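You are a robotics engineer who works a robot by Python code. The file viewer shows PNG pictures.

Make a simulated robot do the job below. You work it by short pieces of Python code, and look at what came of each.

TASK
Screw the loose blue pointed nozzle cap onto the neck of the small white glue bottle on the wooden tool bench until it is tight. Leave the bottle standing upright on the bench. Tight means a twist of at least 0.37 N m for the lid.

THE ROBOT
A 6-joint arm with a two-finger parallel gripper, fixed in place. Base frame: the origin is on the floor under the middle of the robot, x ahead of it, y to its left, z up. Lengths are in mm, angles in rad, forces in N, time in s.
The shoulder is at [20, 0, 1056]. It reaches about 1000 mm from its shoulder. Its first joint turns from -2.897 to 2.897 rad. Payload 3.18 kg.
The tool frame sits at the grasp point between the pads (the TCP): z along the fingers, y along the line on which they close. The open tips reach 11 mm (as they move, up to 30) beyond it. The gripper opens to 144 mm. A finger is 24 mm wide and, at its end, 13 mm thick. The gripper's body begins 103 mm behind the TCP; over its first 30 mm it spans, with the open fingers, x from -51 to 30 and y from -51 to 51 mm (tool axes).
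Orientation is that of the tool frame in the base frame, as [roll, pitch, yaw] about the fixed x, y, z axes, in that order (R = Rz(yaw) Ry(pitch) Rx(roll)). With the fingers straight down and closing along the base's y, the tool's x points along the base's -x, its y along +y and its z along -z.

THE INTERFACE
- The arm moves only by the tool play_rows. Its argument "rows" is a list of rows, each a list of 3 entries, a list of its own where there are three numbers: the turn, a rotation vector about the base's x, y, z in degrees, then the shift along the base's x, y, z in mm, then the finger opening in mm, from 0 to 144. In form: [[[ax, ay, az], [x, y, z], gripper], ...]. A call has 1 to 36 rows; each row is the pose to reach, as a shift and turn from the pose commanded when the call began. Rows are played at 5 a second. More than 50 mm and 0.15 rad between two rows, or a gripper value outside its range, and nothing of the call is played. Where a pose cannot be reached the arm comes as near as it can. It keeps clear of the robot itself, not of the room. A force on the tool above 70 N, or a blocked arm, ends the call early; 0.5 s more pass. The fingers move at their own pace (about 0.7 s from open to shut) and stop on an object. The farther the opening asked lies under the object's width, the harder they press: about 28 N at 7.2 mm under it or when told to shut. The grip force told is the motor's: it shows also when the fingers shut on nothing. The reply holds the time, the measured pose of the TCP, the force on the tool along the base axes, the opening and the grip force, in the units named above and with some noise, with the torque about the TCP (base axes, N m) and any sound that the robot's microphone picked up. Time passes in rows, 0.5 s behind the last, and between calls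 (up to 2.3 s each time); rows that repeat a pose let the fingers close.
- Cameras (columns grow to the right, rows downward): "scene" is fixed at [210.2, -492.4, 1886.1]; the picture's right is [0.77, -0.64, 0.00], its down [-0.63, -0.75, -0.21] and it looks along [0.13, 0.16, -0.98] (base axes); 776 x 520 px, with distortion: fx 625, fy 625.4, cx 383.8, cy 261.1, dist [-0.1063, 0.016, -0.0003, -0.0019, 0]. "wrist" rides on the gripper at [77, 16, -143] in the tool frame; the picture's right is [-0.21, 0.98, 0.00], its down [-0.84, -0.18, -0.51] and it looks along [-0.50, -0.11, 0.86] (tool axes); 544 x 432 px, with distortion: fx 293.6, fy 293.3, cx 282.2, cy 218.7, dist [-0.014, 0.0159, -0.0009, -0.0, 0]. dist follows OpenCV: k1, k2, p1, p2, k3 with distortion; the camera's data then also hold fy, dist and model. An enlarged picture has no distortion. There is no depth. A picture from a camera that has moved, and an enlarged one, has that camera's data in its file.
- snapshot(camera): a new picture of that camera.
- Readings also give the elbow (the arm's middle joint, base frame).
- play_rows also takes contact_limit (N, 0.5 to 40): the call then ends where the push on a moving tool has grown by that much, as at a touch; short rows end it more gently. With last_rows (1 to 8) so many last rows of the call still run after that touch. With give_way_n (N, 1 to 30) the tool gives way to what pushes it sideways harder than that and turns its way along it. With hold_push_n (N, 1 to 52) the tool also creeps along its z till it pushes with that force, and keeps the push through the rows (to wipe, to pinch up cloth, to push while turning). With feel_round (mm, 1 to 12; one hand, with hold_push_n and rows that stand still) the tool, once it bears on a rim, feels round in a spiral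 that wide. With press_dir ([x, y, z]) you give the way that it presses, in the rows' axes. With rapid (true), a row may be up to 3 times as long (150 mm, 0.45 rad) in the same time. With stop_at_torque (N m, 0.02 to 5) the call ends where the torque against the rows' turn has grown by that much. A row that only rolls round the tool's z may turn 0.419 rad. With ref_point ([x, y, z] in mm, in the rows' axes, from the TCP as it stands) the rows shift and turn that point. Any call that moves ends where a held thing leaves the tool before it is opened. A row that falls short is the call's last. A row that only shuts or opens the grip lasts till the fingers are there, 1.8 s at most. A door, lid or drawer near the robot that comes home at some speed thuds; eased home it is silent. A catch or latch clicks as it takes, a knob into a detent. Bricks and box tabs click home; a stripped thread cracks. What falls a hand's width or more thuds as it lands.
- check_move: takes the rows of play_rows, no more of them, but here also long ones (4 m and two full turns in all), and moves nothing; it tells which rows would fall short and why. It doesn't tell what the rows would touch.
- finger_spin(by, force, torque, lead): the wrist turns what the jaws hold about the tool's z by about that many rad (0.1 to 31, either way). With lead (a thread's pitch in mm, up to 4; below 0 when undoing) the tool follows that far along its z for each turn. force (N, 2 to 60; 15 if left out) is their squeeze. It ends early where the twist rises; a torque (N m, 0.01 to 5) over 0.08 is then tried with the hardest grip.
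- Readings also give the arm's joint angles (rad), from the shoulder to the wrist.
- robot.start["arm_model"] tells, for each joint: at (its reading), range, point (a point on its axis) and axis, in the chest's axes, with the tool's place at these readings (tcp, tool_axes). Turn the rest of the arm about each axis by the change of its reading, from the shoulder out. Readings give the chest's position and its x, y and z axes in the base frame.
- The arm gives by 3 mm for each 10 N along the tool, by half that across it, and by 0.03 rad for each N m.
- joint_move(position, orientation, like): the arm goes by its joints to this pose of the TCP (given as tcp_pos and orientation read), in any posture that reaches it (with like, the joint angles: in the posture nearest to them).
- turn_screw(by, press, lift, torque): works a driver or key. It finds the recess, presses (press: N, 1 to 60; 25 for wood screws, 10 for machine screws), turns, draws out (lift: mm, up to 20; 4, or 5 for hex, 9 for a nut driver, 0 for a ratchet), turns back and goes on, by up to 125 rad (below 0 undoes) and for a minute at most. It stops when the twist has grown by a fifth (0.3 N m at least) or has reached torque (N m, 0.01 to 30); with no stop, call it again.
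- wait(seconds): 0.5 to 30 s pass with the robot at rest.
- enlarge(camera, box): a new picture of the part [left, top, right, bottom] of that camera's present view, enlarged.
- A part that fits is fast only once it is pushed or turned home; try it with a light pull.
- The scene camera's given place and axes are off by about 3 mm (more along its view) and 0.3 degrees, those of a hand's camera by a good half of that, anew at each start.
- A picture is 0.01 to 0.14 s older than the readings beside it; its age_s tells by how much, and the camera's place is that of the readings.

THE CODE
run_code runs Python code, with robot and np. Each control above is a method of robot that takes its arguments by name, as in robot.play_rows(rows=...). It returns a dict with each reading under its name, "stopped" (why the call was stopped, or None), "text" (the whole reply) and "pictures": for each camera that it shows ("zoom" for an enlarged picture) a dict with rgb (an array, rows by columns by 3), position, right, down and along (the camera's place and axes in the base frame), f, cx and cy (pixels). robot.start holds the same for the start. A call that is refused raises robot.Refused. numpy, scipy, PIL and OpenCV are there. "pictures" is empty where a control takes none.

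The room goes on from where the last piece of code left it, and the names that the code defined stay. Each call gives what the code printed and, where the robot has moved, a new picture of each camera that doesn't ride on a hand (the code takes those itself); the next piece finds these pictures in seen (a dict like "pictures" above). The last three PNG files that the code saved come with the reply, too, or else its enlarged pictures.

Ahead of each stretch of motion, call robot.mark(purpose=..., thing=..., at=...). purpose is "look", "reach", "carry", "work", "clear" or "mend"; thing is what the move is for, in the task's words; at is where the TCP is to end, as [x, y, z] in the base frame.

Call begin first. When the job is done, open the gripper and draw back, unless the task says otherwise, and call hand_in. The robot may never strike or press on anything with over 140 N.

Request:
begin()

```text
The code runs in /workdir/runs/start0.
time: 0.0
tcp_pos: [438.7, -21.1, 957.0]
orientation: [3.141, 0.002, 3.141]
wrist_force: [-0.9, 0.3, -0.2]
moment: [0.0, 0.0, 0.02]
gripper_width: 143.8
grip_force: 0.0
joint angles: [0.051, 0.281, 0.0, 2.039, 0.0, 0.822, -0.051]
elbow: [166.9, -6.0, 1423.3]
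chest position: [1.0, -0.3, 1057.4]
chest axes: [[1.0, 0.0, 0.0], [0.0, 1.0, 0.0], [0.0, 0.0, 1.0]]
at 0 s; pictures: scene
```

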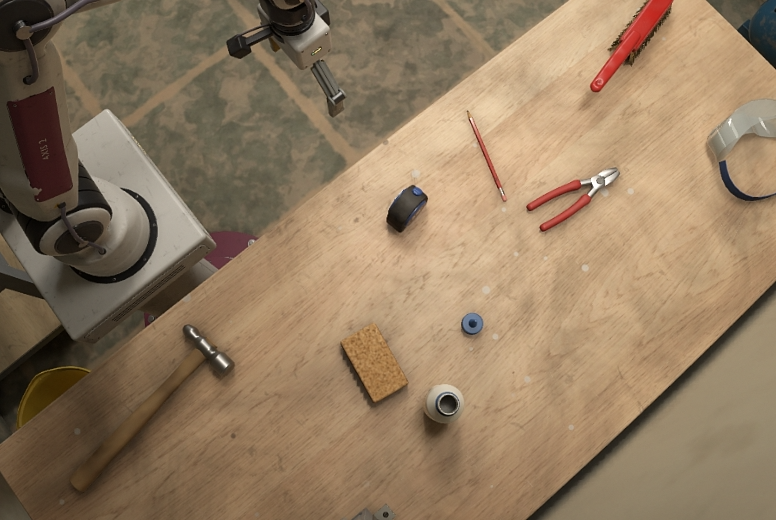

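```python
import numpy as np, cv2
from PIL import Image
print(robot.start.keys())
print(robot.start['text'])
print(robot.start['arm_model'])
for k,v in robot.start['pictures'].items():
    print(k,{a:b for a,b in v.items() if a!='rgb'})
z=robot.enlarge(camera='scene',box=[400,295,520,435])
print(z['text'])
zz=z['pictures']['zoom']; print({a:b for a,b in zz.items() if a!='rgb'}, zz['rgb'].shape)
Image.fromarray(zz['rgb']).save('z1.png')
w=robot.snapshot(camera='wrist')
ww=w['pictures']['wrist']; print({a:b for a,b in ww.items() if a!='rgb'})
Image.fromarray(ww['rgb']).save('w1.png')
```

```text
dict_keys(['stopped', 'text', 'time', 'tcp_pos', 'orientation', 'wrist_force', 'moment', 'gripper_width', 'grip_force', 'joint angles', 'elbow', 'chest position', 'chest axes', 'pictures', 'arm_model'])
time: 0.0
tcp_pos: [438.7, -21.1, 957.0]
orientation: [3.141, 0.002, 3.141]
wrist_force: [-0.9, 0.3, -0.2]
moment: [0.0, 0.0, 0.02]
gripper_width: 143.8
grip_force: 0.0
joint angles: [0.051, 0.281, 0.0, 2.039, 0.0, 0.822, -0.051]
elbow: [166.9, -6.0, 1423.3]
chest position: [1.0, -0.3, 1057.4]
chest axes: [[1.0, 0.0, 0.0], [0.0, 1.0, 0.0], [0.0, 0.0, 1.0]]
{'at': [0.05061, 0.2817, 0.0, 2.03785, -0.00017, 0.82205, -0.05044], 'range': [[-2.86234, 2.86234], [-1.46608, 2.05949], [0.0, 0.0], [0.03491, 2.56563], [-2.86234, 2.86234], [-2.00713, 0.95993], [-3.00197, 3.00197]], 'point': [[20.0, 0.0, -168.4], [20.0, 0.0, 0.0], [52.8, -1.7, 113.4], [166.0, -7.4, 367.3], [270.8, -12.7, 322.1], [438.2, -21.2, 166.3], [438.2, -21.2, 96.3]], 'axis': [[0.0, 0.0, -1.0], [0.0506, 0.9987, 0.0], [0.0, 0.0, 0.0], [0.0506, 0.9987, 0.0], [0.7316, -0.037, -0.6808], [0.0505, 0.9987, -0.0001], [0.0, -0.0001, -1.0]], 'slides': [False, False, False, False, False, False, False], 'tcp': [438.2, -21.2, -99.7], 'tool_axes':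 [[-1.0, 0.0, 0.0], [0.0, 1.0, -0.0001], [0.0, -0.0001, -1.0]]}
scene {'position': array([ 210.2, -492.4, 1886.1]), 'right': array([ 0.7664, -0.6424,  0.    ]), 'down': array([-0.6282, -0.7495, -0.2086]), 'along': array([ 0.134 ,  0.1599, -0.978 ]), 'f': 625.0, 'cx': 383.8, 'cy': 261.1, 'fy': 625.4, 'dist': array([-0.1063,  0.016 , -0.0003, -0.0019,  0.    ]), 'model': 'radial', 'age_s': 0.087}
wrist {'position': array([ 360.8,   -4.1, 1100.2]), 'right': array([ 2.092e-01,  9.779e-01, -3.000e-04]), 'down': array([ 0.8429, -0.1802,  0.507 ]), 'along': array([ 0.4957, -0.1063, -0.8619]), 'f': 293.6, 'cx': 282.2, 'cy': 218.7, 'fy': 293.3, 'dist': array([-0.014 ,  0.0159, -0.0009, -0.    ,  0.    ]), 'model': 'radial', 'age_s': 0.043}
3.65 times; it has an f, cx and cy of its own
{'position': array([ 210.2, -492.4, 1886.1]), 'right': array([ 0.7664, -0.6424,  0.    ]), 'down': array([-0.6282, -0.7495, -0.2086]), 'along': array([ 0.134 ,  0.1599, -0.978 ]), 'f': 2278.5, 'cx': 106.3, 'cy': -123.7, 'age_s': 0.087} (519, 776, 3)
{'position': array([ 360.8,   -4.1, 1100.2]), 'right': array([ 2.092e-01,  9.779e-01, -3.000e-04]), 'down': array([ 0.8429, -0.1802,  0.507 ]), 'along': array([ 0.4957, -0.1063, -0.8619]), 'f': 293.6, 'cx': 282.2, 'cy': 218.7, 'fy': 293.3, 'dist': array([-0.014 ,  0.0159, -0.0009, -0.    ,  0.    ]), 'model': 'radial', 'age_s': 0.043}
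at 0 s; pictures: z1.png, w1.png
```

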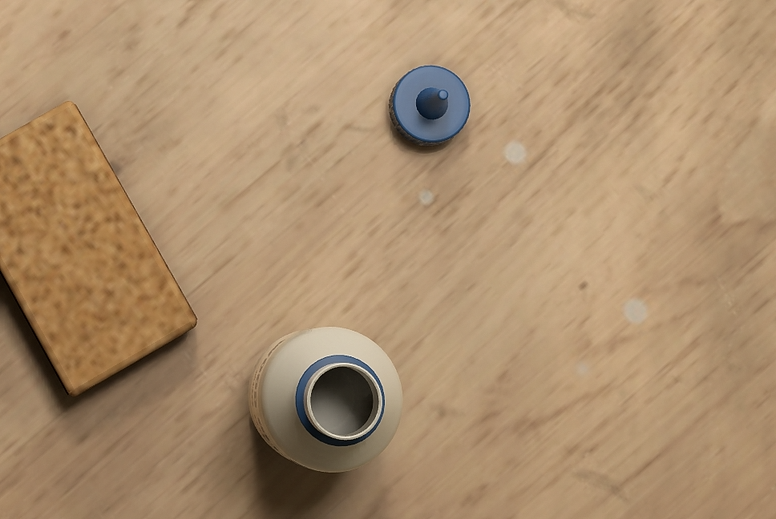

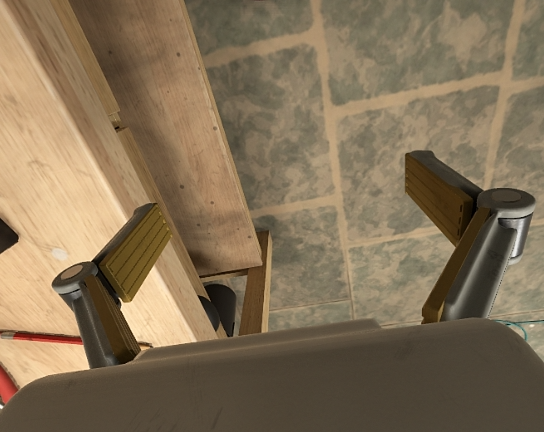

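```python
from scipy.spatial.transform import Rotation as Rot
def ray(p,u,v):
    if 'dist' in p and p.get('dist') is not None:
        K=np.array([[p['f'],0,p['cx']],[0,p.get('fy',p['f']),p['cy']],[0,0,1]])
        x,y=cv2.undistortPointsIter(np.array([[[u,v]]],float),K,np.array(p['dist']),None,None,(3,100,1e-9))[0,0]
    else:
        x,y=(u-p['cx'])/p['f'],(v-p['cy'])/p['f']
    d=x*np.array(p['right'])+y*np.array(p['down'])+np.array(p['along'])
    return np.array(p['position'],float),d/np.linalg.norm(d)
def atz(p,u,v,z):
    o,d=ray(p,u,v); return o+d*(z-o[2])/d[2]
def proj(p,P):
    P=np.atleast_2d(P)-np.array(p['position'])
    c=np.stack([P@np.array(p['right']),P@np.array(p['down']),P@np.array(p['along'])],1)
    K=np.array([[p['f'],0,p['cx']],[0,p.get('fy',p['f']),p['cy']],[0,0,1]])
    d=np.array(p['dist']) if p.get('dist') is not None else np.zeros(5)
    return cv2.projectPoints(c,np.zeros(3),np.zeros(3),K,d)[0][:,0]
def tri(rays):
    A=np.zeros((3,3));b=np.zeros(3)
    for o,d in rays:
        M=np.eye(3)-np.outer(d,d);A+=M;b+=M@o
    P=np.linalg.solve(A,b)
    return P,[np.linalg.norm(np.cross(P-o,d)) for o,d in rays]
def zoom(cam,box,name=None):
    p=robot.enlarge(camera=cam,box=box)['pictures']['zoom']
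    if name: Image.fromarray(p['rgb']).save(name)
    return p
S0=robot.start['pictures']['scene']; W0=ww
za=zoom('scene',[370,95,560,245],'za.png')
zb=zoom('wrist',[0,200,200,400],'zb.png')
zc=zoom('scene',[400,370,490,440],'zc.png')
print(za['rgb'].shape,zb['rgb'].shape,zc['rgb'].shape)
```

```text
(519, 776, 3) (435, 544, 3) (519, 776, 3)
at 0 s; pictures: za.png, zb.png, zc.png
```

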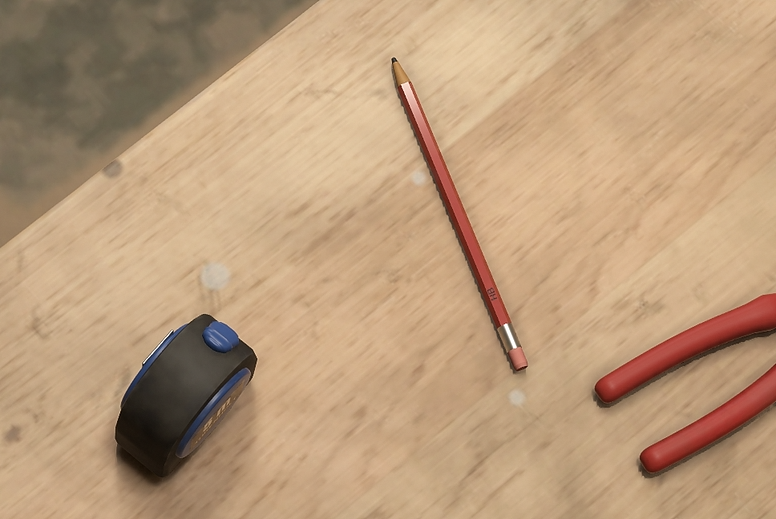

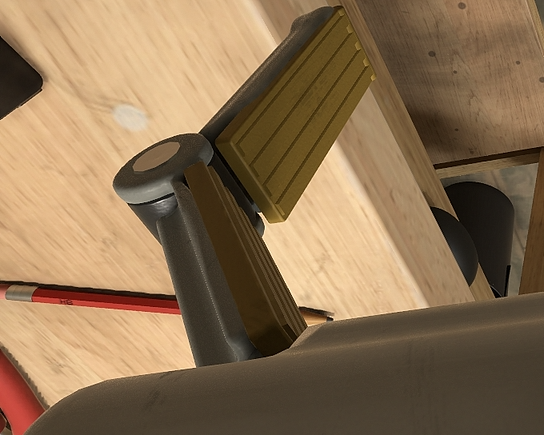

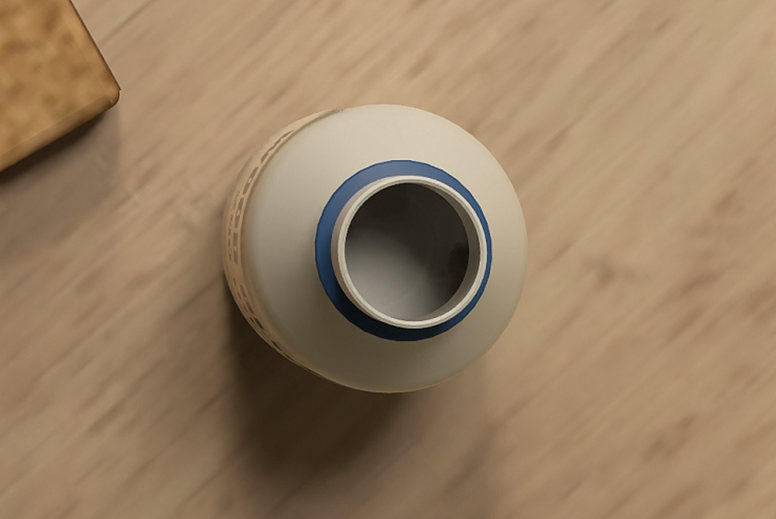

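```python
print(tri([ray(za,215.5,276),ray(zb,130,118)]))
print(tri([ray(za,393,58),ray(zb,333,319)]))
print(tri([ray(za,492,294),ray(zb,66,301)]))
print(tri([ray(za,503,326),ray(zb,35,293)]))
```

```text
(array([ 485.45710661, -246.62339061,  878.26646268]), [np.float64(2.4320093234648366), np.float64(2.432009323464949)])
(array([ 630.91121434, -216.98040083,  879.55418152]), [np.float64(2.6123302876658347), np.float64(2.612330287665663)])
(array([ 582.89718543, -343.54239895,  883.73466933]), [np.float64(2.516034344348112), np.float64(2.5160343443483195)])
(array([ 576.49178395, -359.09360349,  881.39450022]), [np.float64(2.7571973732985664), np.float64(2.7571973732986246)])
at 0 s; pictures: none, as the robot has not moved
```

```python
ZB=877
zd=zoom('scene',[447,305,497,345],'zd.png')
for z in (877,890,895,900):
    print(z,atz(zz,431,103.5,z), np.linalg.norm(atz(zz,392,103.5,z)-atz(zz,470,103.5,z)))
for z in (877,940,960,980,1000,1020):
    print(z,atz(zc,412,252,z), np.linalg.norm(atz(zc,338,252,z)-atz(zc,487,252,z)), atz(zc,388,248,z), np.linalg.norm(atz(zc,388,104,z)-atz(zc,388,392,z)))
for uv in [(341,343),(374,323),(408,383),(375,403)]:
    print('block',atz(S0,*uv,905))
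for uv in [(0,465),(387,140),(570,0),(776,285),(530,518),(385,512),(190,330),(225,367),(78,483)]:
    print(uv,atz(S0,*uv,877))
ze=zoom('scene',[300,420,460,520],'ze.png')
zf=zoom('scene',[320,310,440,420],'zf.png')
```

```text
877 [ 392.63791089 -498.84787381  877.        ] 34.58686298131662
890 [ 390.28760583 -498.76480736  890.        ] 34.141288490426604
895 [ 389.38364234 -498.73285872  895.        ] 33.96991368623817
900 [ 388.47967885 -498.70091008  900.        ] 33.79853888204965
877 [ 278.34331528 -571.09775467  877.        ] 32.44976908320858 [ 274.89646719 -567.1006829   877.        ] 61.16045129099923
940 [ 274.08900068 -566.18450668  940.        ] 30.423869318822504 [ 270.85734576 -562.43697958  940.        ] 57.34208994788849
960 [ 272.73842461 -564.62474541  960.        ] 29.780726536477577 [ 269.57508499 -560.95643884  960.        ] 56.12991174372645
980 [ 271.38784855 -563.06498415  980.        ] 29.137583754132805 [ 268.29282422 -559.4758981   980.        ] 54.917733539564324
1000 [ 270.03727249 -561.50522288 1000.        ] 28.494440971787892 [ 267.01056345 -557.99535737 1000.        ] 53.70555533540224
1020 [ 268.68669642 -559.94546162 1020.        ] 27.851298189443078 [ 265.72830267 -556.51481663 1020.        ] 52.493377131240145
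block [ 209.21334305 -389.35789788  905.        ]
block [ 268.88818843 -398.37701201  905.        ]
block [ 249.54896884 -503.84896719  905.        ]
block [ 190.95070065 -494.40379759  905.        ]
(0, 465) [-343.82078508 -187.5325965   877.        ]
(387, 140) [ 490.18541744 -167.05847619  877.        ]
(570, 0) [ 937.01627386 -168.99501165  877.        ]
(776, 285) [ 837.74078537 -792.37799917  877.        ]
(530, 518) [ 260.83509281 -786.34125818  877.        ]
(385, 512) [  95.53696698 -632.5432438   877.        ]
(190, 330) [  32.87276583 -212.62776189  877.        ]
(225, 367) [  41.2269589  -296.88110618  877.        ]
(78, 483) [-255.41087243 -291.92284067  877.        ]
at 0 s; pictures: zd.png, ze.png, zf.png
```

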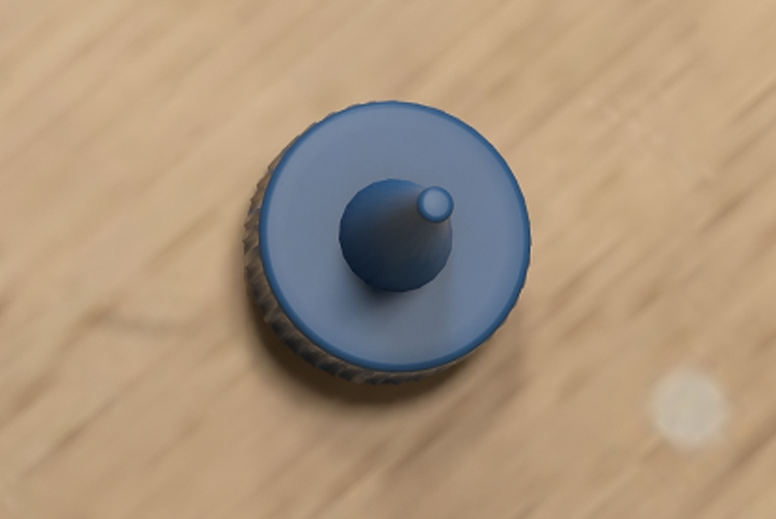

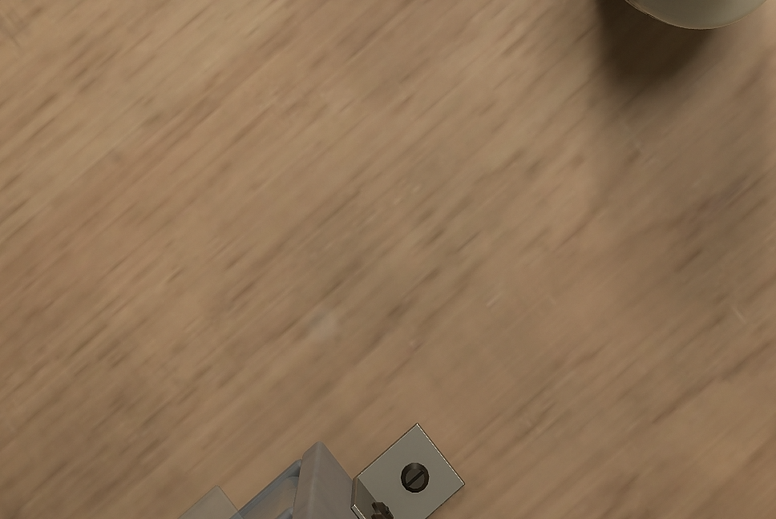

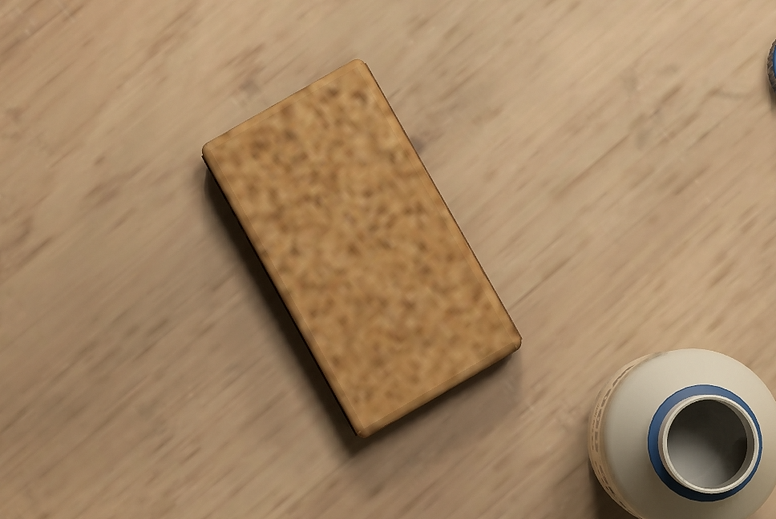

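```python
R0=np.array([[-1,0,0],[0,1,0],[0,0,-1.]]).T
def Rtool(yawdeg): return Rot.from_euler('z',yawdeg,degrees=True).as_matrix()@R0
Rs=Rot.from_euler('xyz',robot.start['orientation']).as_matrix()
camT={k:Rs.T@np.array(W0[k]) for k in('right','down','along')}
camT['position']=Rs.T@(np.array(W0['position'])-np.array(robot.start['tcp_pos']))
print(camT)
def wcam(P,R):
    p={k:W0[k] for k in('f','fy','cx','cy','dist')}
    for k in('right','down','along'): p[k]=R@camT[k]
    p['position']=np.array(P)+R@camT['position']; return p
for z in (1000,1040):
  for yaw in (0,30,60,90,100):
    c=wcam([389,-499,z],Rtool(yaw))
    print(z,yaw,proj(c,[[389,-499,895],[271,-562,990],[271,-562,877]]).round().tolist())
```

```text
{'right': array([-0.20861939,  0.97802321,  0.00129687]), 'down': array([-0.84401896, -0.17940091, -0.50541939]), 'along': array([-0.49403812, -0.10651758,  0.86282682]), 'position': array([  77.6235058 ,   17.03878649, -143.3454607 ])}
1000 0 [[282.0, 153.0], [71.0, -19.0], [166.0, 11.0]]
1000 30 [[282.0, 153.0], [215.0, -125.0], [248.0, -41.0]]
1000 60 [[282.0, 153.0], [405.0, -102.0], [347.0, -30.0]]
1000 90 [[282.0, 153.0], [516.0, 28.0], [415.0, 37.0]]
1000 100 [[282.0, 153.0], [527.0, 77.0], [426.0, 65.0]]
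1040 0 [[282.0, 140.0], [119.0, -3.0], [182.0, 16.0]]
1040 30 [[282.0, 140.0], [232.0, -81.0], [253.0, -28.0]]
1040 60 [[282.0, 140.0], [375.0, -64.0], [337.0, -19.0]]
1040 90 [[282.0, 140.0], [466.0, 33.0], [397.0, 38.0]]
1040 100 [[282.0, 140.0], [478.0, 71.0], [407.0, 63.0]]
at 0 s; pictures: none, as the robot has not moved
```

```python
cmdP=np.array([438.7,-21.1,957.0]); cmdYaw=0.; cmdG=144.
def show(r):
    print(r['text'])
def ease(n):
    t=np.arange(1,n+1)/n; return t*t*(3-2*t)
def path_rows(P,yaw,g,n,via=None):
    P=np.array(P,float); rows=[]
    for s in ease(n):
        if via is None: q=cmdP+(P-cmdP)*s
        else:
            pts=[cmdP]+[np.array(v,float) for v in via]+[P]
            while len(pts)>1: pts=[a+(b-a)*s for a,b in zip(pts[:-1],pts[1:])]
            q=pts[0]
        rows.append([[0,0,float((yaw-cmdYaw)*s)],[float(x) for x in q-cmdP],float(cmdG+(g-cmdG)*s)])
    return rows
def go(P,yaw,g,n,via=None,**kw):
    global cmdP,cmdYaw,cmdG
    rows=path_rows(P,yaw,g,n,via)
    r=robot.play_rows(rows=rows,**kw)
    cmdP=np.array(P,float);cmdYaw=yaw;cmdG=g
    show(r); return r
rows=path_rows([389,-499,1030],95,70,19,via=[[440,-150,1060]])
print(robot.check_move(rows=rows)['text'])
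robot.mark(purpose='reach',thing='blue nozzle cap',at=[389,-499,1030])
r=go([389,-499,1030],95,70,19,via=[[440,-150,1060]])
s=robot.snapshot(camera='wrist'); W1=s['pictures']['wrist']; print(s['text'])
Image.fromarray(W1['rgb']).resize((1088,864),Image.LANCZOS).save('w1.png')
```

```text
would fall short: row 7, 8, 9, 10, 11, 12, 13, 14, 15, 16, 17, 18, 19 (row 7: joint 5 at its end (1 is at the shoulder); short by 10.0 mm and 0.035 rad; no clear posture reaches the last pose from here; it does with the tool turned by [-0.175, -0.192, 0.0] rad about the base axes)
time: 1.9
tcp_pos: [435.2, -114.7, 1005.0]
orientation: [-3.139, 0.007, -2.668]
wrist_force: [0.6, -0.2, 0.0]
moment: [-0.03, 0.03, 0.02]
gripper_width: 121.4
grip_force: 0.1
joint angles: [0.271, 0.239, 0.0, 1.934, 0.003, 0.963, -0.745]
elbow: [148.5, -33.5, 1430.6]
out of reach, approached as far as the arm can: row 7 (row 7: joint 5 at its end (1 is at the shoulder); short by 9.0 mm and 0.035 rad)
joints allow a turn about the tool's z of: [3.665, -2.269]
chest position: [1.0, -0.3, 1057.4]
chest axes: [[1.0, 0.0, 0.0], [0.0, 1.0, 0.0], [0.0, 0.0, 1.0]]
taken
at 2 s; pictures: scene, w1.png
```

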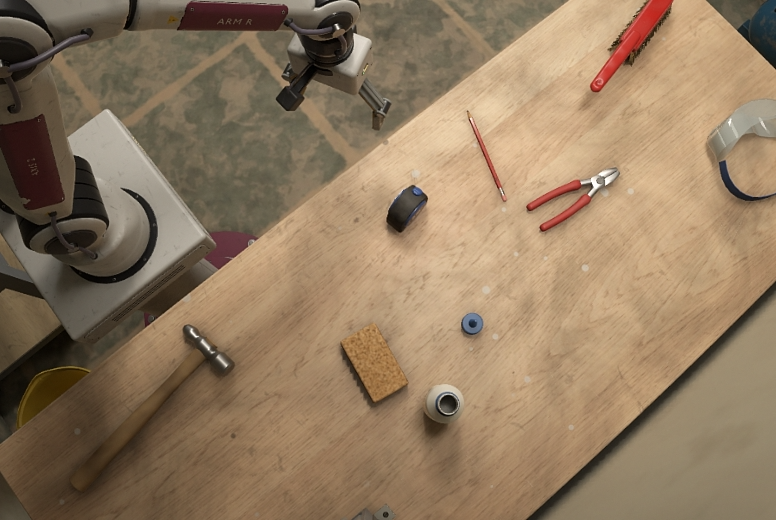

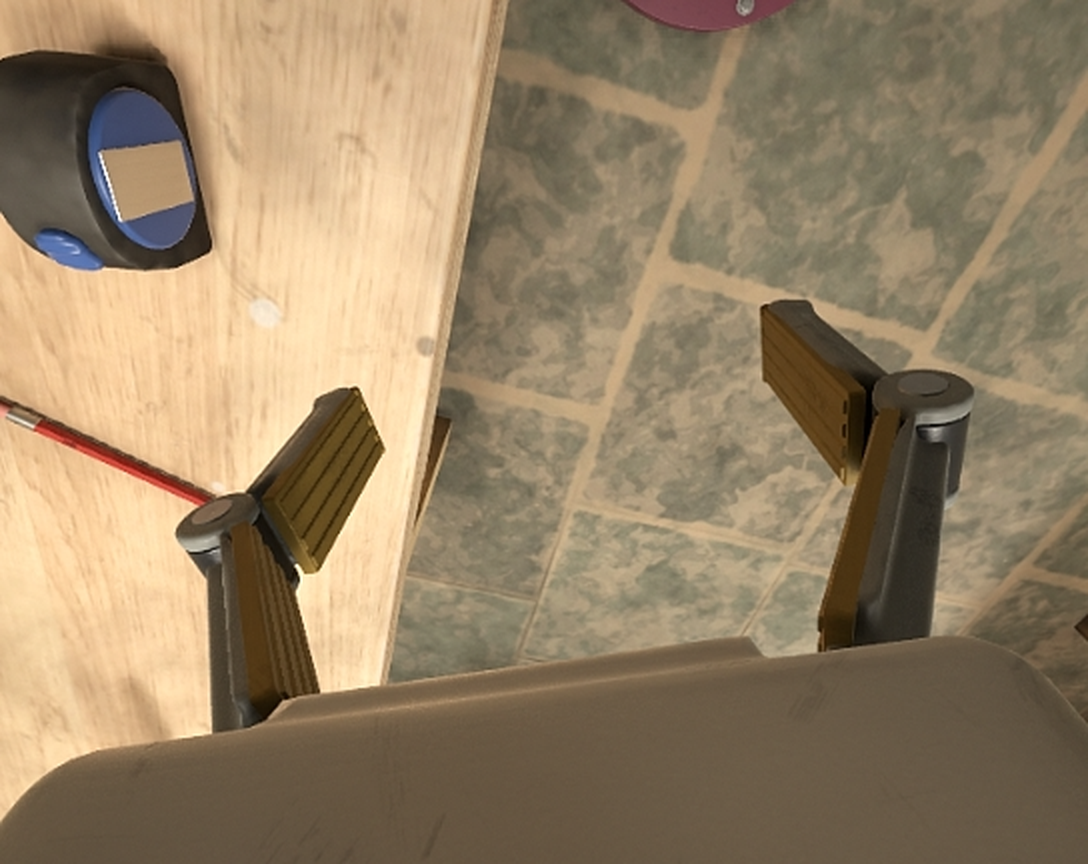

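```python
from scipy.optimize import least_squares
am=robot.start['arm_model']; CH=np.array(robot.start['chest position'])
def fk(q):
    P=np.array(am['tcp'],float); R=np.array(am['tool_axes']).T
    for i in range(6,-1,-1):
        ax=np.array(am['axis'][i],float)
        if not ax.any(): continue
        M=Rot.from_rotvec(ax/np.linalg.norm(ax)*(q[i]-am['at'][i])).as_matrix()
        pt=np.array(am['point'][i]); P=pt+M@(P-pt); R=M@R
    return P+CH,R
print(fk(r['joint angles'])[0], r['tcp_pos'])
def ik(P,R,q0):
    def f(x):
        q=np.insert(x,2,0); p,RR=fk(q)
        return np.r_[(p-P)/300,Rot.from_matrix(RR@R.T).as_rotvec()]
    s=least_squares(f,np.delete(np.array(q0,float),2)); return np.insert(s.x,2,0),s.cost
q0=r['joint angles']
for rad in (300,350,400,450,500,550,575,600,616,650,675,700,750):
    zs=None
    for z in range(850,1100,2):
        q,c=ik(np.array([21+rad*np.cos(-1),rad*np.sin(-1),z]),Rtool(0),q0)
        if c<1e-8 and q[5]<0.96 and 0.035<q[3]<2.565: zs=(z,q.round(2))
    print(rad,zs)
print(tri([ray(W1,263/2,313/2),ray(zb,130,118)]),tri([ray(W1,263/2,313/2),ray(za,215.5,276)]))
```

```text
[ 436.28697146 -114.9893438  1005.56429721] [435.2, -114.7, 1005.0]
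300 (1024, array([ 1.  , -0.09,  0.  ,  2.28, -0.  ,  0.96, -1.  ]))
350 (1020, array([ 1.  ,  0.04,  0.  ,  2.15, -0.  ,  0.95, -1.  ]))
400 (1010, array([ 1.  ,  0.17,  0.  ,  2.02, -0.  ,  0.96, -1.  ]))
450 (994, array([ 1.  ,  0.3 ,  0.  ,  1.88, -0.  ,  0.96, -1.  ]))
500 (968, array([ 1.  ,  0.44,  0.  ,  1.74, -0.  ,  0.96, -1.  ]))
550 (934, array([ 1.  ,  0.59,  0.  ,  1.59, -0.  ,  0.96, -1.  ]))
575 (910, array([ 1.  ,  0.68,  0.  ,  1.5 , -0.  ,  0.96, -1.  ]))
600 (884, array([ 1.  ,  0.77,  0.  ,  1.41, -0.  ,  0.96, -1.  ]))
616 (864, array([ 1.  ,  0.84,  0.  ,  1.34, -0.  ,  0.96, -1.  ]))
650 None
675 None
700 None
750 None
(array([ 485.39130372, -249.31770402,  875.79675925]), [np.float64(1.11110330615568), np.float64(1.1111033061557878)]) (array([ 485.80602971, -247.07651616,  880.76210512]), [np.float64(1.4386022528424478), np.float64(1.4386022528424878)])
at 2 s; pictures: none, as the robot has not moved
```

```python
def Rt(yaw,tilt):
    # yaw: azimuth (deg) toward which the fingers lean; camera on the robot side
    return Rot.from_euler('z',yaw,degrees=True).as_matrix()@Rot.from_euler('y',-tilt,degrees=True).as_matrix()@R0
print(Rt(0,20).round(2))
lo=np.array([a for a,b in am['range']]);hi=np.array([b for a,b in am['range']])
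def ok(q,m=0.02):
    i=[0,1,3,4,5,6]; return np.all(q[i]>lo[i]+m) and np.all(q[i]<hi[i]-m)
azb=np.degrees(np.arctan2(-562,250)); print(azb)
for zc_ in (980,1000,1020):
  for tilt in (15,20,25,30,35,40,45,55):
    q=np.array([1.15,.5,0,1.6,0,.8,0]); best=None
    for d in range(0,181,3):
        R=Rt(azb+d,tilt); P=np.array([271,-562,zc_])-R[:,2]*20
        q,c=ik(P,R,q)
        if d==0:qq=q
        if c<1e-8 and ok(q): best=(d,q.round(2))
        else: break
    print(zc_,tilt,qq.round(2),best)
```

```text
[[-0.94  0.    0.34]
 [ 0.    1.    0.  ]
 [-0.34  0.   -0.94]]
-66.0185952851011
980 15 [ 1.15  0.51  0.    1.55 -0.    0.82  0.  ] (39, array([ 1.24,  0.56,  0.  ,  1.47,  0.22,  0.93, -0.88]))
980 20 [ 1.15  0.46  0.    1.66 -0.    0.67  0.  ] (51, array([ 1.29,  0.56,  0.  ,  1.49,  0.37,  0.94, -1.22]))
980 25 [ 1.15  0.42  0.    1.76 -0.    0.52  0.  ] (54, array([ 1.33,  0.56,  0.  ,  1.53,  0.5 ,  0.92, -1.4 ]))
980 30 [ 1.15  0.39  0.    1.85 -0.    0.38  0.  ] (57, array([ 1.37,  0.56,  0.  ,  1.55,  0.62,  0.93, -1.57]))
980 35 [ 1.15  0.36  0.    1.94 -0.    0.22  0.  ] (57, array([ 1.41,  0.56,  0.  ,  1.6 ,  0.75,  0.92, -1.7 ]))
980 40 [ 1.15  0.35  0.    2.03 -0.    0.07  0.  ] (57, array([ 1.44,  0.57,  0.  ,  1.64,  0.88,  0.93, -1.84]))
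980 45 [ 1.15  0.34  0.    2.1   0.   -0.09 -0.  ] (111, array([ 1.42,  1.14,  0.  ,  0.55, -2.49, -1.91,  1.01]))
980 55 [ 1.15  0.36  0.    2.24  0.   -0.42 -0.  ] (108, array([ 1.47,  1.23,  0.  ,  0.48, -2.33, -1.98,  1.06]))
1000 15 [ 1.15  0.49  0.    1.52 -0.    0.87  0.  ] (30, array([ 1.22,  0.52,  0.  ,  1.47,  0.18,  0.94, -0.68]))
1000 20 [ 1.15  0.44  0.    1.63 -0.    0.72  0.  ] (45, array([ 1.28,  0.52,  0.  ,  1.49,  0.34,  0.94, -1.09]))
1000 25 [ 1.15  0.4   0.    1.73 -0.    0.58  0.  ] (51, array([ 1.32,  0.52,  0.  ,  1.52,  0.48,  0.93, -1.32]))
1000 30 [ 1.15  0.36  0.    1.83 -0.    0.43  0.  ] (54, array([ 1.37,  0.53,  0.  ,  1.55,  0.61,  0.93, -1.5 ]))
1000 35 [ 1.15  0.33  0.    1.92 -0.    0.28  0.  ] (54, array([ 1.4 ,  0.52,  0.  ,  1.61,  0.74,  0.91, -1.63]))
1000 40 [ 1.15  0.31  0.    2.   -0.    0.13  0.  ] (54, array([ 1.44,  0.52,  0.  ,  1.65,  0.87,  0.91, -1.77]))
1000 45 [ 1.15  0.3   0.    2.08  0.01 -0.03 -0.01] (111, array([ 1.42,  1.15,  0.  ,  0.48, -2.48, -1.96,  1.05]))
1000 55 [ 1.15  0.32  0.    2.22  0.   -0.36 -0.  ] (105, array([ 1.48,  1.15,  0.  ,  0.6 , -2.33, -1.92,  1.07]))
1020 15 [ 1.15  0.48  0.    1.48 -0.    0.92  0.  ] (15, array([ 1.19,  0.49,  0.  ,  1.47,  0.09,  0.94, -0.34]))
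1020 20 [ 1.15  0.43  0.    1.59 -0.    0.77  0.  ] (39, array([ 1.27,  0.49,  0.  ,  1.49,  0.31,  0.94, -0.95]))
1020 25 [ 1.15  0.38  0.    1.7  -0.    0.63  0.  ] (45, array([ 1.31,  0.48,  0.  ,  1.53,  0.45,  0.91, -1.18]))
1020 30 [ 1.15  0.34  0.    1.8  -0.    0.48  0.  ] (51, array([ 1.36,  0.49,  0.  ,  1.55,  0.59,  0.93, -1.42]))
1020 35 [ 1.15  0.31  0.    1.89 -0.    0.33  0.  ] (51, array([ 1.4 ,  0.48,  0.  ,  1.61,  0.72,  0.9 , -1.55]))
1020 40 [ 1.15  0.29  0.    1.98 -0.    0.18  0.  ] (51, array([ 1.43,  0.48,  0.  ,  1.66,  0.86,  0.89, -1.69]))
1020 45 [ 1.15  0.27  0.    2.06 -0.01  0.03  0.01] (51, array([ 1.46,  0.48,  0.  ,  1.71,  1.  ,  0.9 , -1.84]))
1020 55 [ 1.15  0.27  0.    2.21  0.   -0.3  -0.  ] (105, array([ 1.48,  1.14,  0.  ,  0.55, -2.31, -1.96,  1.11]))
at 2 s; pictures: none, as the robot has not moved
```

```python
def Rof(r): return Rot.from_euler('xyz',r['orientation']).as_matrix()
cmdP=np.array(r['tcp_pos']); cmdR=Rof(r); cmdG=121.4
def path_rows(P,R,g,n,via=None,sfun=ease):
    P=np.array(P,float); rows=[]
    rv=Rot.from_matrix(R@cmdR.T).as_rotvec(degrees=True)
    for s in sfun(n):
        pts=[cmdP]+[np.array(v,float) for v in (via or [])]+[P]
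        while len(pts)>1: pts=[a+(b-a)*s for a,b in zip(pts[:-1],pts[1:])]
        rows.append([[float(x) for x in rv*s],[float(x) for x in pts[0]-cmdP],float(cmdG+(g-cmdG)*s)])
    return rows
def go(P,R,g,n,via=None,**kw):
    global cmdP,cmdR,cmdG
    rows=path_rows(P,R,g,n,via)
    c=robot.check_move(rows=rows)
    if 'fall short:' in c['text']: raise RuntimeError(c['text'])
    r=robot.play_rows(rows=rows,**kw)
    cmdP=np.array(P,float);cmdR=R.copy();cmdG=g
    show(r); print('err',np.round(np.array(r['tcp_pos'])-cmdP,1),Rot.from_matrix(Rof(r)@R.T).as_rotvec(degrees=True).round(2)); return r
Rh=Rt(-55,22); Ph=np.array([389,-499,883])-Rh[:,2]*120
print(Ph)
print(proj(wcam(Ph,Rh),[[389,-499,895],[271,-562,990],[271,-562,877],[95,-632,877]]).round())
rows=path_rows(Ph,Rh,64,17,via=[[430,-270,1012]])
c=robot.check_move(rows=rows);print(c)
print(atz(S0,407,208,940))
```

```text
[ 363.21613821 -462.17682918  994.26206255]
[[283. 157.]
 [102. 267.]
 [139. 160.]
 [-91. 163.]]
{'stopped': None, 'text': 'every row is in reach', 'every row is in reach': '', 'pictures': {}}
[ 422.8937098  -295.62895392  940.        ]
at 2 s; pictures: scene
```

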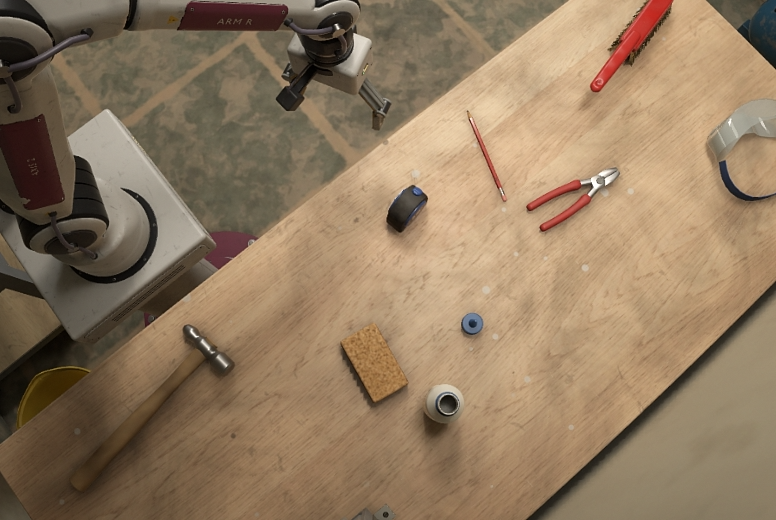

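```python
tp,_=tri([ray(za,220,336),ray(W1,34,124)]); print(tp,_)
assert tp[2]<955
robot.mark(purpose='reach',thing='blue nozzle cap',at=[float(x) for x in Ph])
r=go(Ph,Rh,64,17,via=[[430,-270,1012]])
s=robot.snapshot(camera='wrist'); W2=s['pictures']['wrist']; r2=r
Image.fromarray(W2['rgb']).resize((1088,864),Image.LANCZOS).save('w2.png')
```

```text
[ 451.15099509 -285.6140278   941.77591917] [np.float64(1.7103245334762436), np.float64(1.7103245334761947)]
time: 5.8
tcp_pos: [364.3, -462.6, 993.3]
orientation: [-3.141, 0.383, 2.181]
wrist_force: [0.3, 0.3, 0.1]
moment: [0.01, 0.01, 0.0]
gripper_width: 64.9
grip_force: 0.0
joint angles: [0.927, 0.382, 0.0, 1.819, -0.028, 0.559, 0.056]
elbow: [128.4, -145.9, 1408.0]
joints allow a turn about the tool's z of: [2.967, -2.967]
chest position: [1.0, -0.3, 1057.4]
chest axes: [[1.0, 0.0, 0.0], [0.0, 1.0, 0.0], [0.0, 0.0, 1.0]]
err [ 1.1 -0.4 -1. ] [ 0.03  0.06 -0.05]
at 6 s; pictures: scene, w2.png
```

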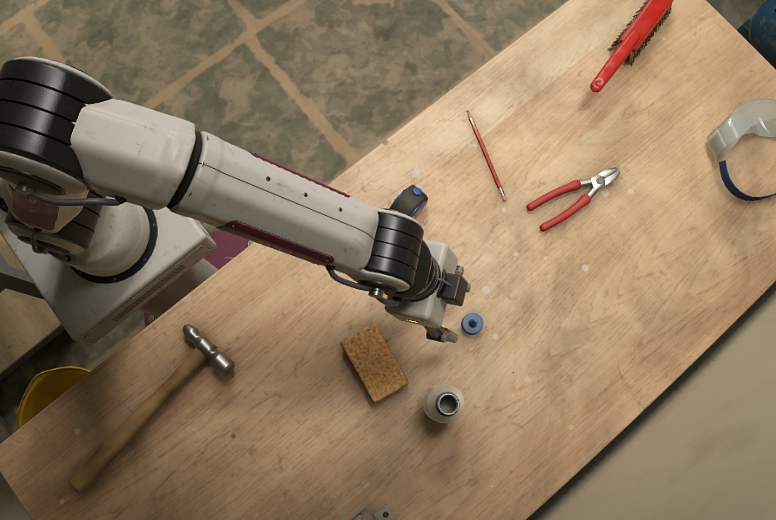

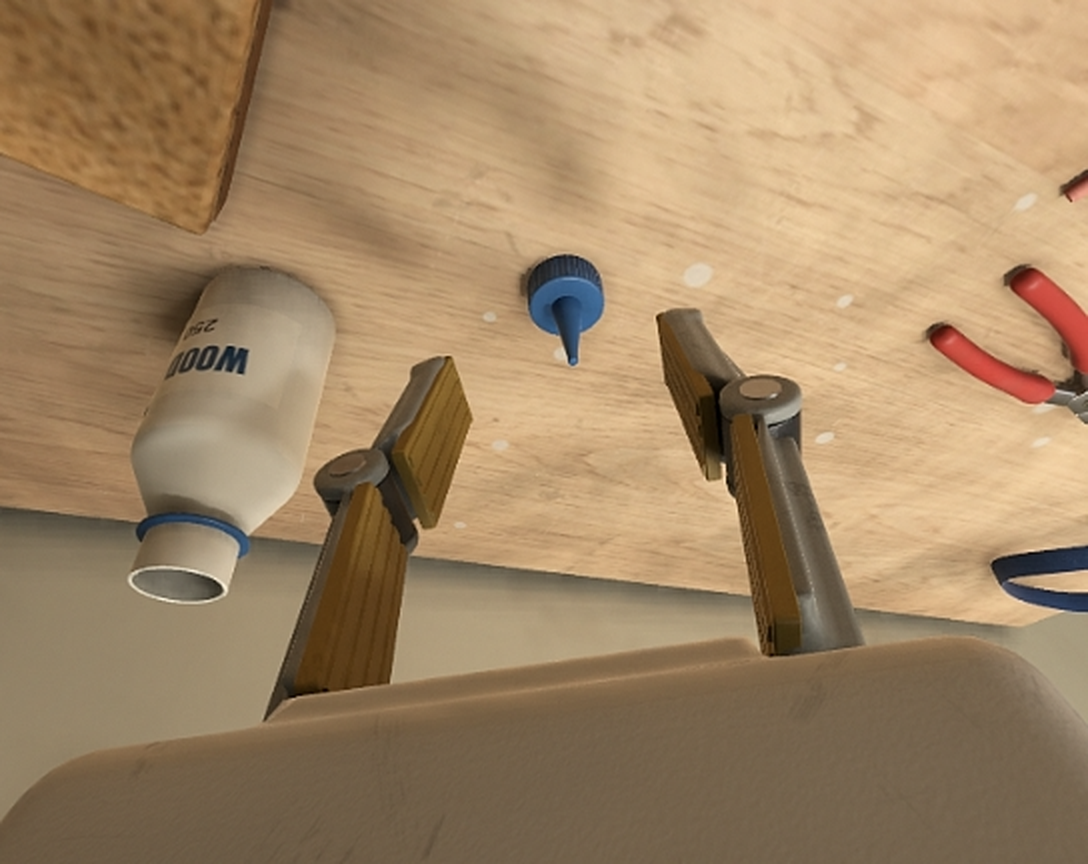

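```python
print({a:b for a,b in W2.items() if a!='rgb'})
c2=zoom('wrist',[238,120,328,192],'c2.png')
n2=zoom('wrist',[48,240,138,312],'n2.png')
f2=zoom('wrist',[180,120,400,295],'f2.png')
for p in (c2,n2,f2): print({a:b for a,b in p.items() if a!='rgb'})
```

```text
{'position': array([ 304.7, -350.5, 1097.6]), 'right': array([0.9124, 0.4018, 0.0777]), 'down': array([ 0.1913, -0.5866,  0.787 ]), 'along': array([ 0.3618, -0.7033, -0.612 ]), 'f': 293.6, 'cx': 282.2, 'cy': 218.7, 'fy': 293.3, 'dist': array([-0.014 ,  0.0159, -0.0009, -0.    ,  0.    ]), 'model': 'radial', 'age_s': 0.015}
{'position': array([ 304.7, -350.5, 1097.6]), 'right': array([0.9124, 0.4018, 0.0777]), 'down': array([ 0.1913, -0.5866,  0.787 ]), 'along': array([ 0.3618, -0.7033, -0.612 ]), 'f': 1769.4, 'cx': 267.1, 'cy': 595.9, 'age_s': 0.015}
{'position': array([ 304.7, -350.5, 1097.6]), 'right': array([0.9124, 0.4018, 0.0777]), 'down': array([ 0.1913, -0.5866,  0.787 ]), 'along': array([ 0.3618, -0.7033, -0.612 ]), 'f': 1763.3, 'cx': 1411.3, 'cy': -128.8, 'age_s': 0.015}
{'position': array([ 304.7, -350.5, 1097.6]), 'right': array([0.9124, 0.4018, 0.0777]), 'down': array([ 0.1913, -0.5866,  0.787 ]), 'along': array([ 0.3618, -0.7033, -0.612 ]), 'f': 723.8, 'cx': 252.5, 'cy': 244.9, 'age_s': 0.015}
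at 6 s; pictures: c2.png, n2.png, f2.png
```

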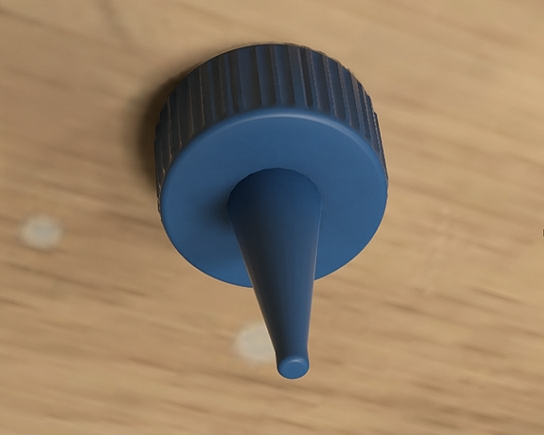

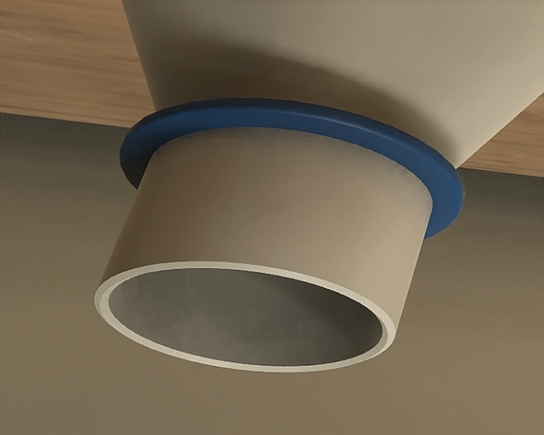

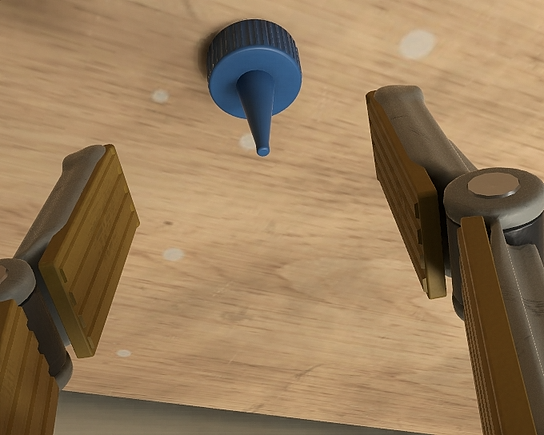

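```python
print('tip',tri([ray(c2,293,368),ray(zd,435,203)]))
print('captop',tri([ray(c2,274,199),ray(zd,396,236)]))
print('neck',tri([ray(n2,245,317),ray(zc,412,252)]))
print('collar',tri([ray(n2,292,176),ray(zc,404,250)]))
print('spot1',tri([ray(c2,41,231),ray(zz,426,198)]))
print('spot2',tri([ray(f2,417,44),ray(zz,515,153)]))
print('spot3',tri([ray(c2,257,342),ray(zz,636,311)]))
print('spot4',tri([ray(W2,1026/2,202/2),ray(za,517,397)]))
print('ferrule',tri([ray(W2,1073/2,192/2),ray(za,519,362)]))
def toolray(p,u,v,r):
    o,d=ray(p,u,v); R=Rof(r); return R.T@(o-np.array(r['tcp_pos'])),R.T@d
def aty(p,u,v,r,y):
    o,d=toolray(p,u,v,r); return o+d*(y-o[1])/d[1]
print(s['text'])
for uv,y in [((113,144),-32.45),((140,223),-32.45),((52,265),-32.45),((94,356),-32.45),((366,94),32.45),((377,177),32.45),((419,197),32.45),((429,298),32.45)]:
    print(uv,aty(f2,*uv,r2,y).round(1))
for uv,y in [((345,7),-71.9),((376,76),-71.9)]:
    print(uv,aty(zb,*uv,robot.start,y).round(1))
```

```text
tip (array([ 389.28360078, -499.08988973,  927.2673544 ]), [np.float64(0.7457482492862219), np.float64(0.7457482492862694)])
captop (array([ 389.56480819, -499.24033969,  891.80220378]), [np.float64(0.6723395899087871), np.float64(0.6723395899086673)])
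neck (array([ 268.85125477, -560.59365288, 1010.35897593]), [np.float64(0.49574695292644316), np.float64(0.4957469529265347)])
collar (array([ 268.86091208, -560.58354519,  993.59591403]), [np.float64(0.6891008801766506), np.float64(0.689100880176705)])
spot1 (array([ 362.89070581, -528.5578376 ,  877.22454645]), [np.float64(0.36436298162152003), np.float64(0.3643629816215413)])
spot2 (array([ 442.82738422, -517.7295033 ,  833.33406335]), [np.float64(36.04569373633034), np.float64(36.04569373632996)])
spot3 (array([ 435.89319667, -632.00766009,  773.26179097]), [np.float64(16.118965759735524), np.float64(16.118965759735552)])
spot4 (array([ 561.91431818, -389.31467759,  875.48661481]), [np.float64(0.22188812076758127), np.float64(0.22188812076761022)])
ferrule (array([ 573.39185275, -377.56362544,  879.00251845]), [np.float64(0.8468394970480632), np.float64(0.8468394970480907)])
taken
(113, 144) [ 17.5 -32.4  21.3]
(140, 223) [ -5.3 -32.4  21.8]
(52, 265) [ 19.9 -32.5 -38. ]
(94, 356) [ -2.  -32.4 -36.4]
(366, 94) [ 6.1 32.4 51.5]
(377, 177) [-20.7  32.4  53.1]
(419, 197) [ 13.7  32.4 -26.7]
(429, 298) [ -9.9  32.4 -25.6]
(345, 7) [ 14.6 -71.9  11.5]
(376, 76) [ -7.8 -71.9  10.4]
at 6 s; pictures: none, as the robot has not moved
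```

```python
obs=[((113,144),(1,-1,0)),((140,223),(-1,-1,0)),((52,265),(1,-1,1)),((94,356),(-1,-1,1)),((366,94),(1,1,0)),((377,177),(-1,1,0)),((419,197),(1,1,1)),((429,298),(-1,1,1))]
def padfit(p,obs,r,w):
    def f(x):
        a,zt,zb_,dx,dy=x; res=[]
        for uv,(sx,sy,k) in obs:
            P=np.array([sx*a+dx,sy*w/2+dy,zb_ if k else zt])
            res+=list(proj(p,np.array(r['tcp_pos'])+Rof(r)@P)[0]-uv)
        return res
    s=least_squares(f,[11,25,-30,0,0]); return s.x.round(2),np.round(s.fun,1)
print(padfit(f2,obs,r2,64.9)); print(toolray(f2,0,0,r2)[0])
def circ(c,rad,n=360,axis=None):
    t=np.linspace(0,2*np.pi,n,endpoint=False)
    pts=np.stack([np.cos(t),np.sin(t),0*t],1)*rad
    if axis is not None: pts=pts@axis.T
    return np.array(c)+pts
def overlay(p,circles,name,sc=2):
    im=cv2.resize(p['rgb'],None,fx=sc,fy=sc,interpolation=cv2.INTER_CUBIC)
    for C in circles:
        for u,v in proj(p,C)[::4]:
            cv2.circle(im,(int(round((u+.5)*sc-.5)),int(round((v+.5)*sc-.5))),1,(255,0,0),-1)
    Image.fromarray(im).save(name)
def fitc(p,uvs,z):
    P=np.array([atz(p,u,v,z) for u,v in uvs])[:,:2]
    s=least_squares(lambda x:np.linalg.norm(P-x[:2],axis=1)-x[2],[*P.mean(0),15]); return s.x.round(2),np.abs(s.fun).max().round(2)
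print(fitc(zc,[(338,252),(487,252),(412,176),(412,328)],1010.3))
print(fitc(zc,[(316,250),(492,252),(404,160),(404,341)],993.6))
print(fitc(zd,[(260,236),(531,236),(396,101),(396,371)],891.8))
overlay(n2,[circ([269.3,-560.7,1010.3],14.2),circ([269.3,-560.7,994.5],14.2),circ([269.3,-560.7,994.5],17.1)],'o1.png')
overlay(c2,[circ([390.1,-498.9,892],17),circ([390.1,-498.9,876.5],17.3),circ([390.1,-498.9,927.3],2.2)],'o2.png')
b2=zoom('wrist',[40,115,230,305])
overlay(b2,[circ([269.3,-560.7,876.5],28),circ([269.3,-560.7,960],28)],'o3.png')
```

```text
(array([ 11.03,  23.07, -32.65,   5.89,  -1.49]), array([-3.8,  0.7, -5. , -1.9,  5. , -0.5,  1.5,  1.5,  4. , -2.3,  4.1,
       -2.8, -3.6,  0.8, -2.3,  2.9]))
[  77.91429461   15.30783908 -143.84746351]
(array([ 269.44, -560.73,   14.04]), np.float64(0.04))
(array([ 269.52, -560.75,   16.97]), np.float64(0.02))
(array([ 390.21, -498.95,   16.78]), np.float64(0.02))
at 6 s; pictures: o1.png, o2.png, o3.png
```

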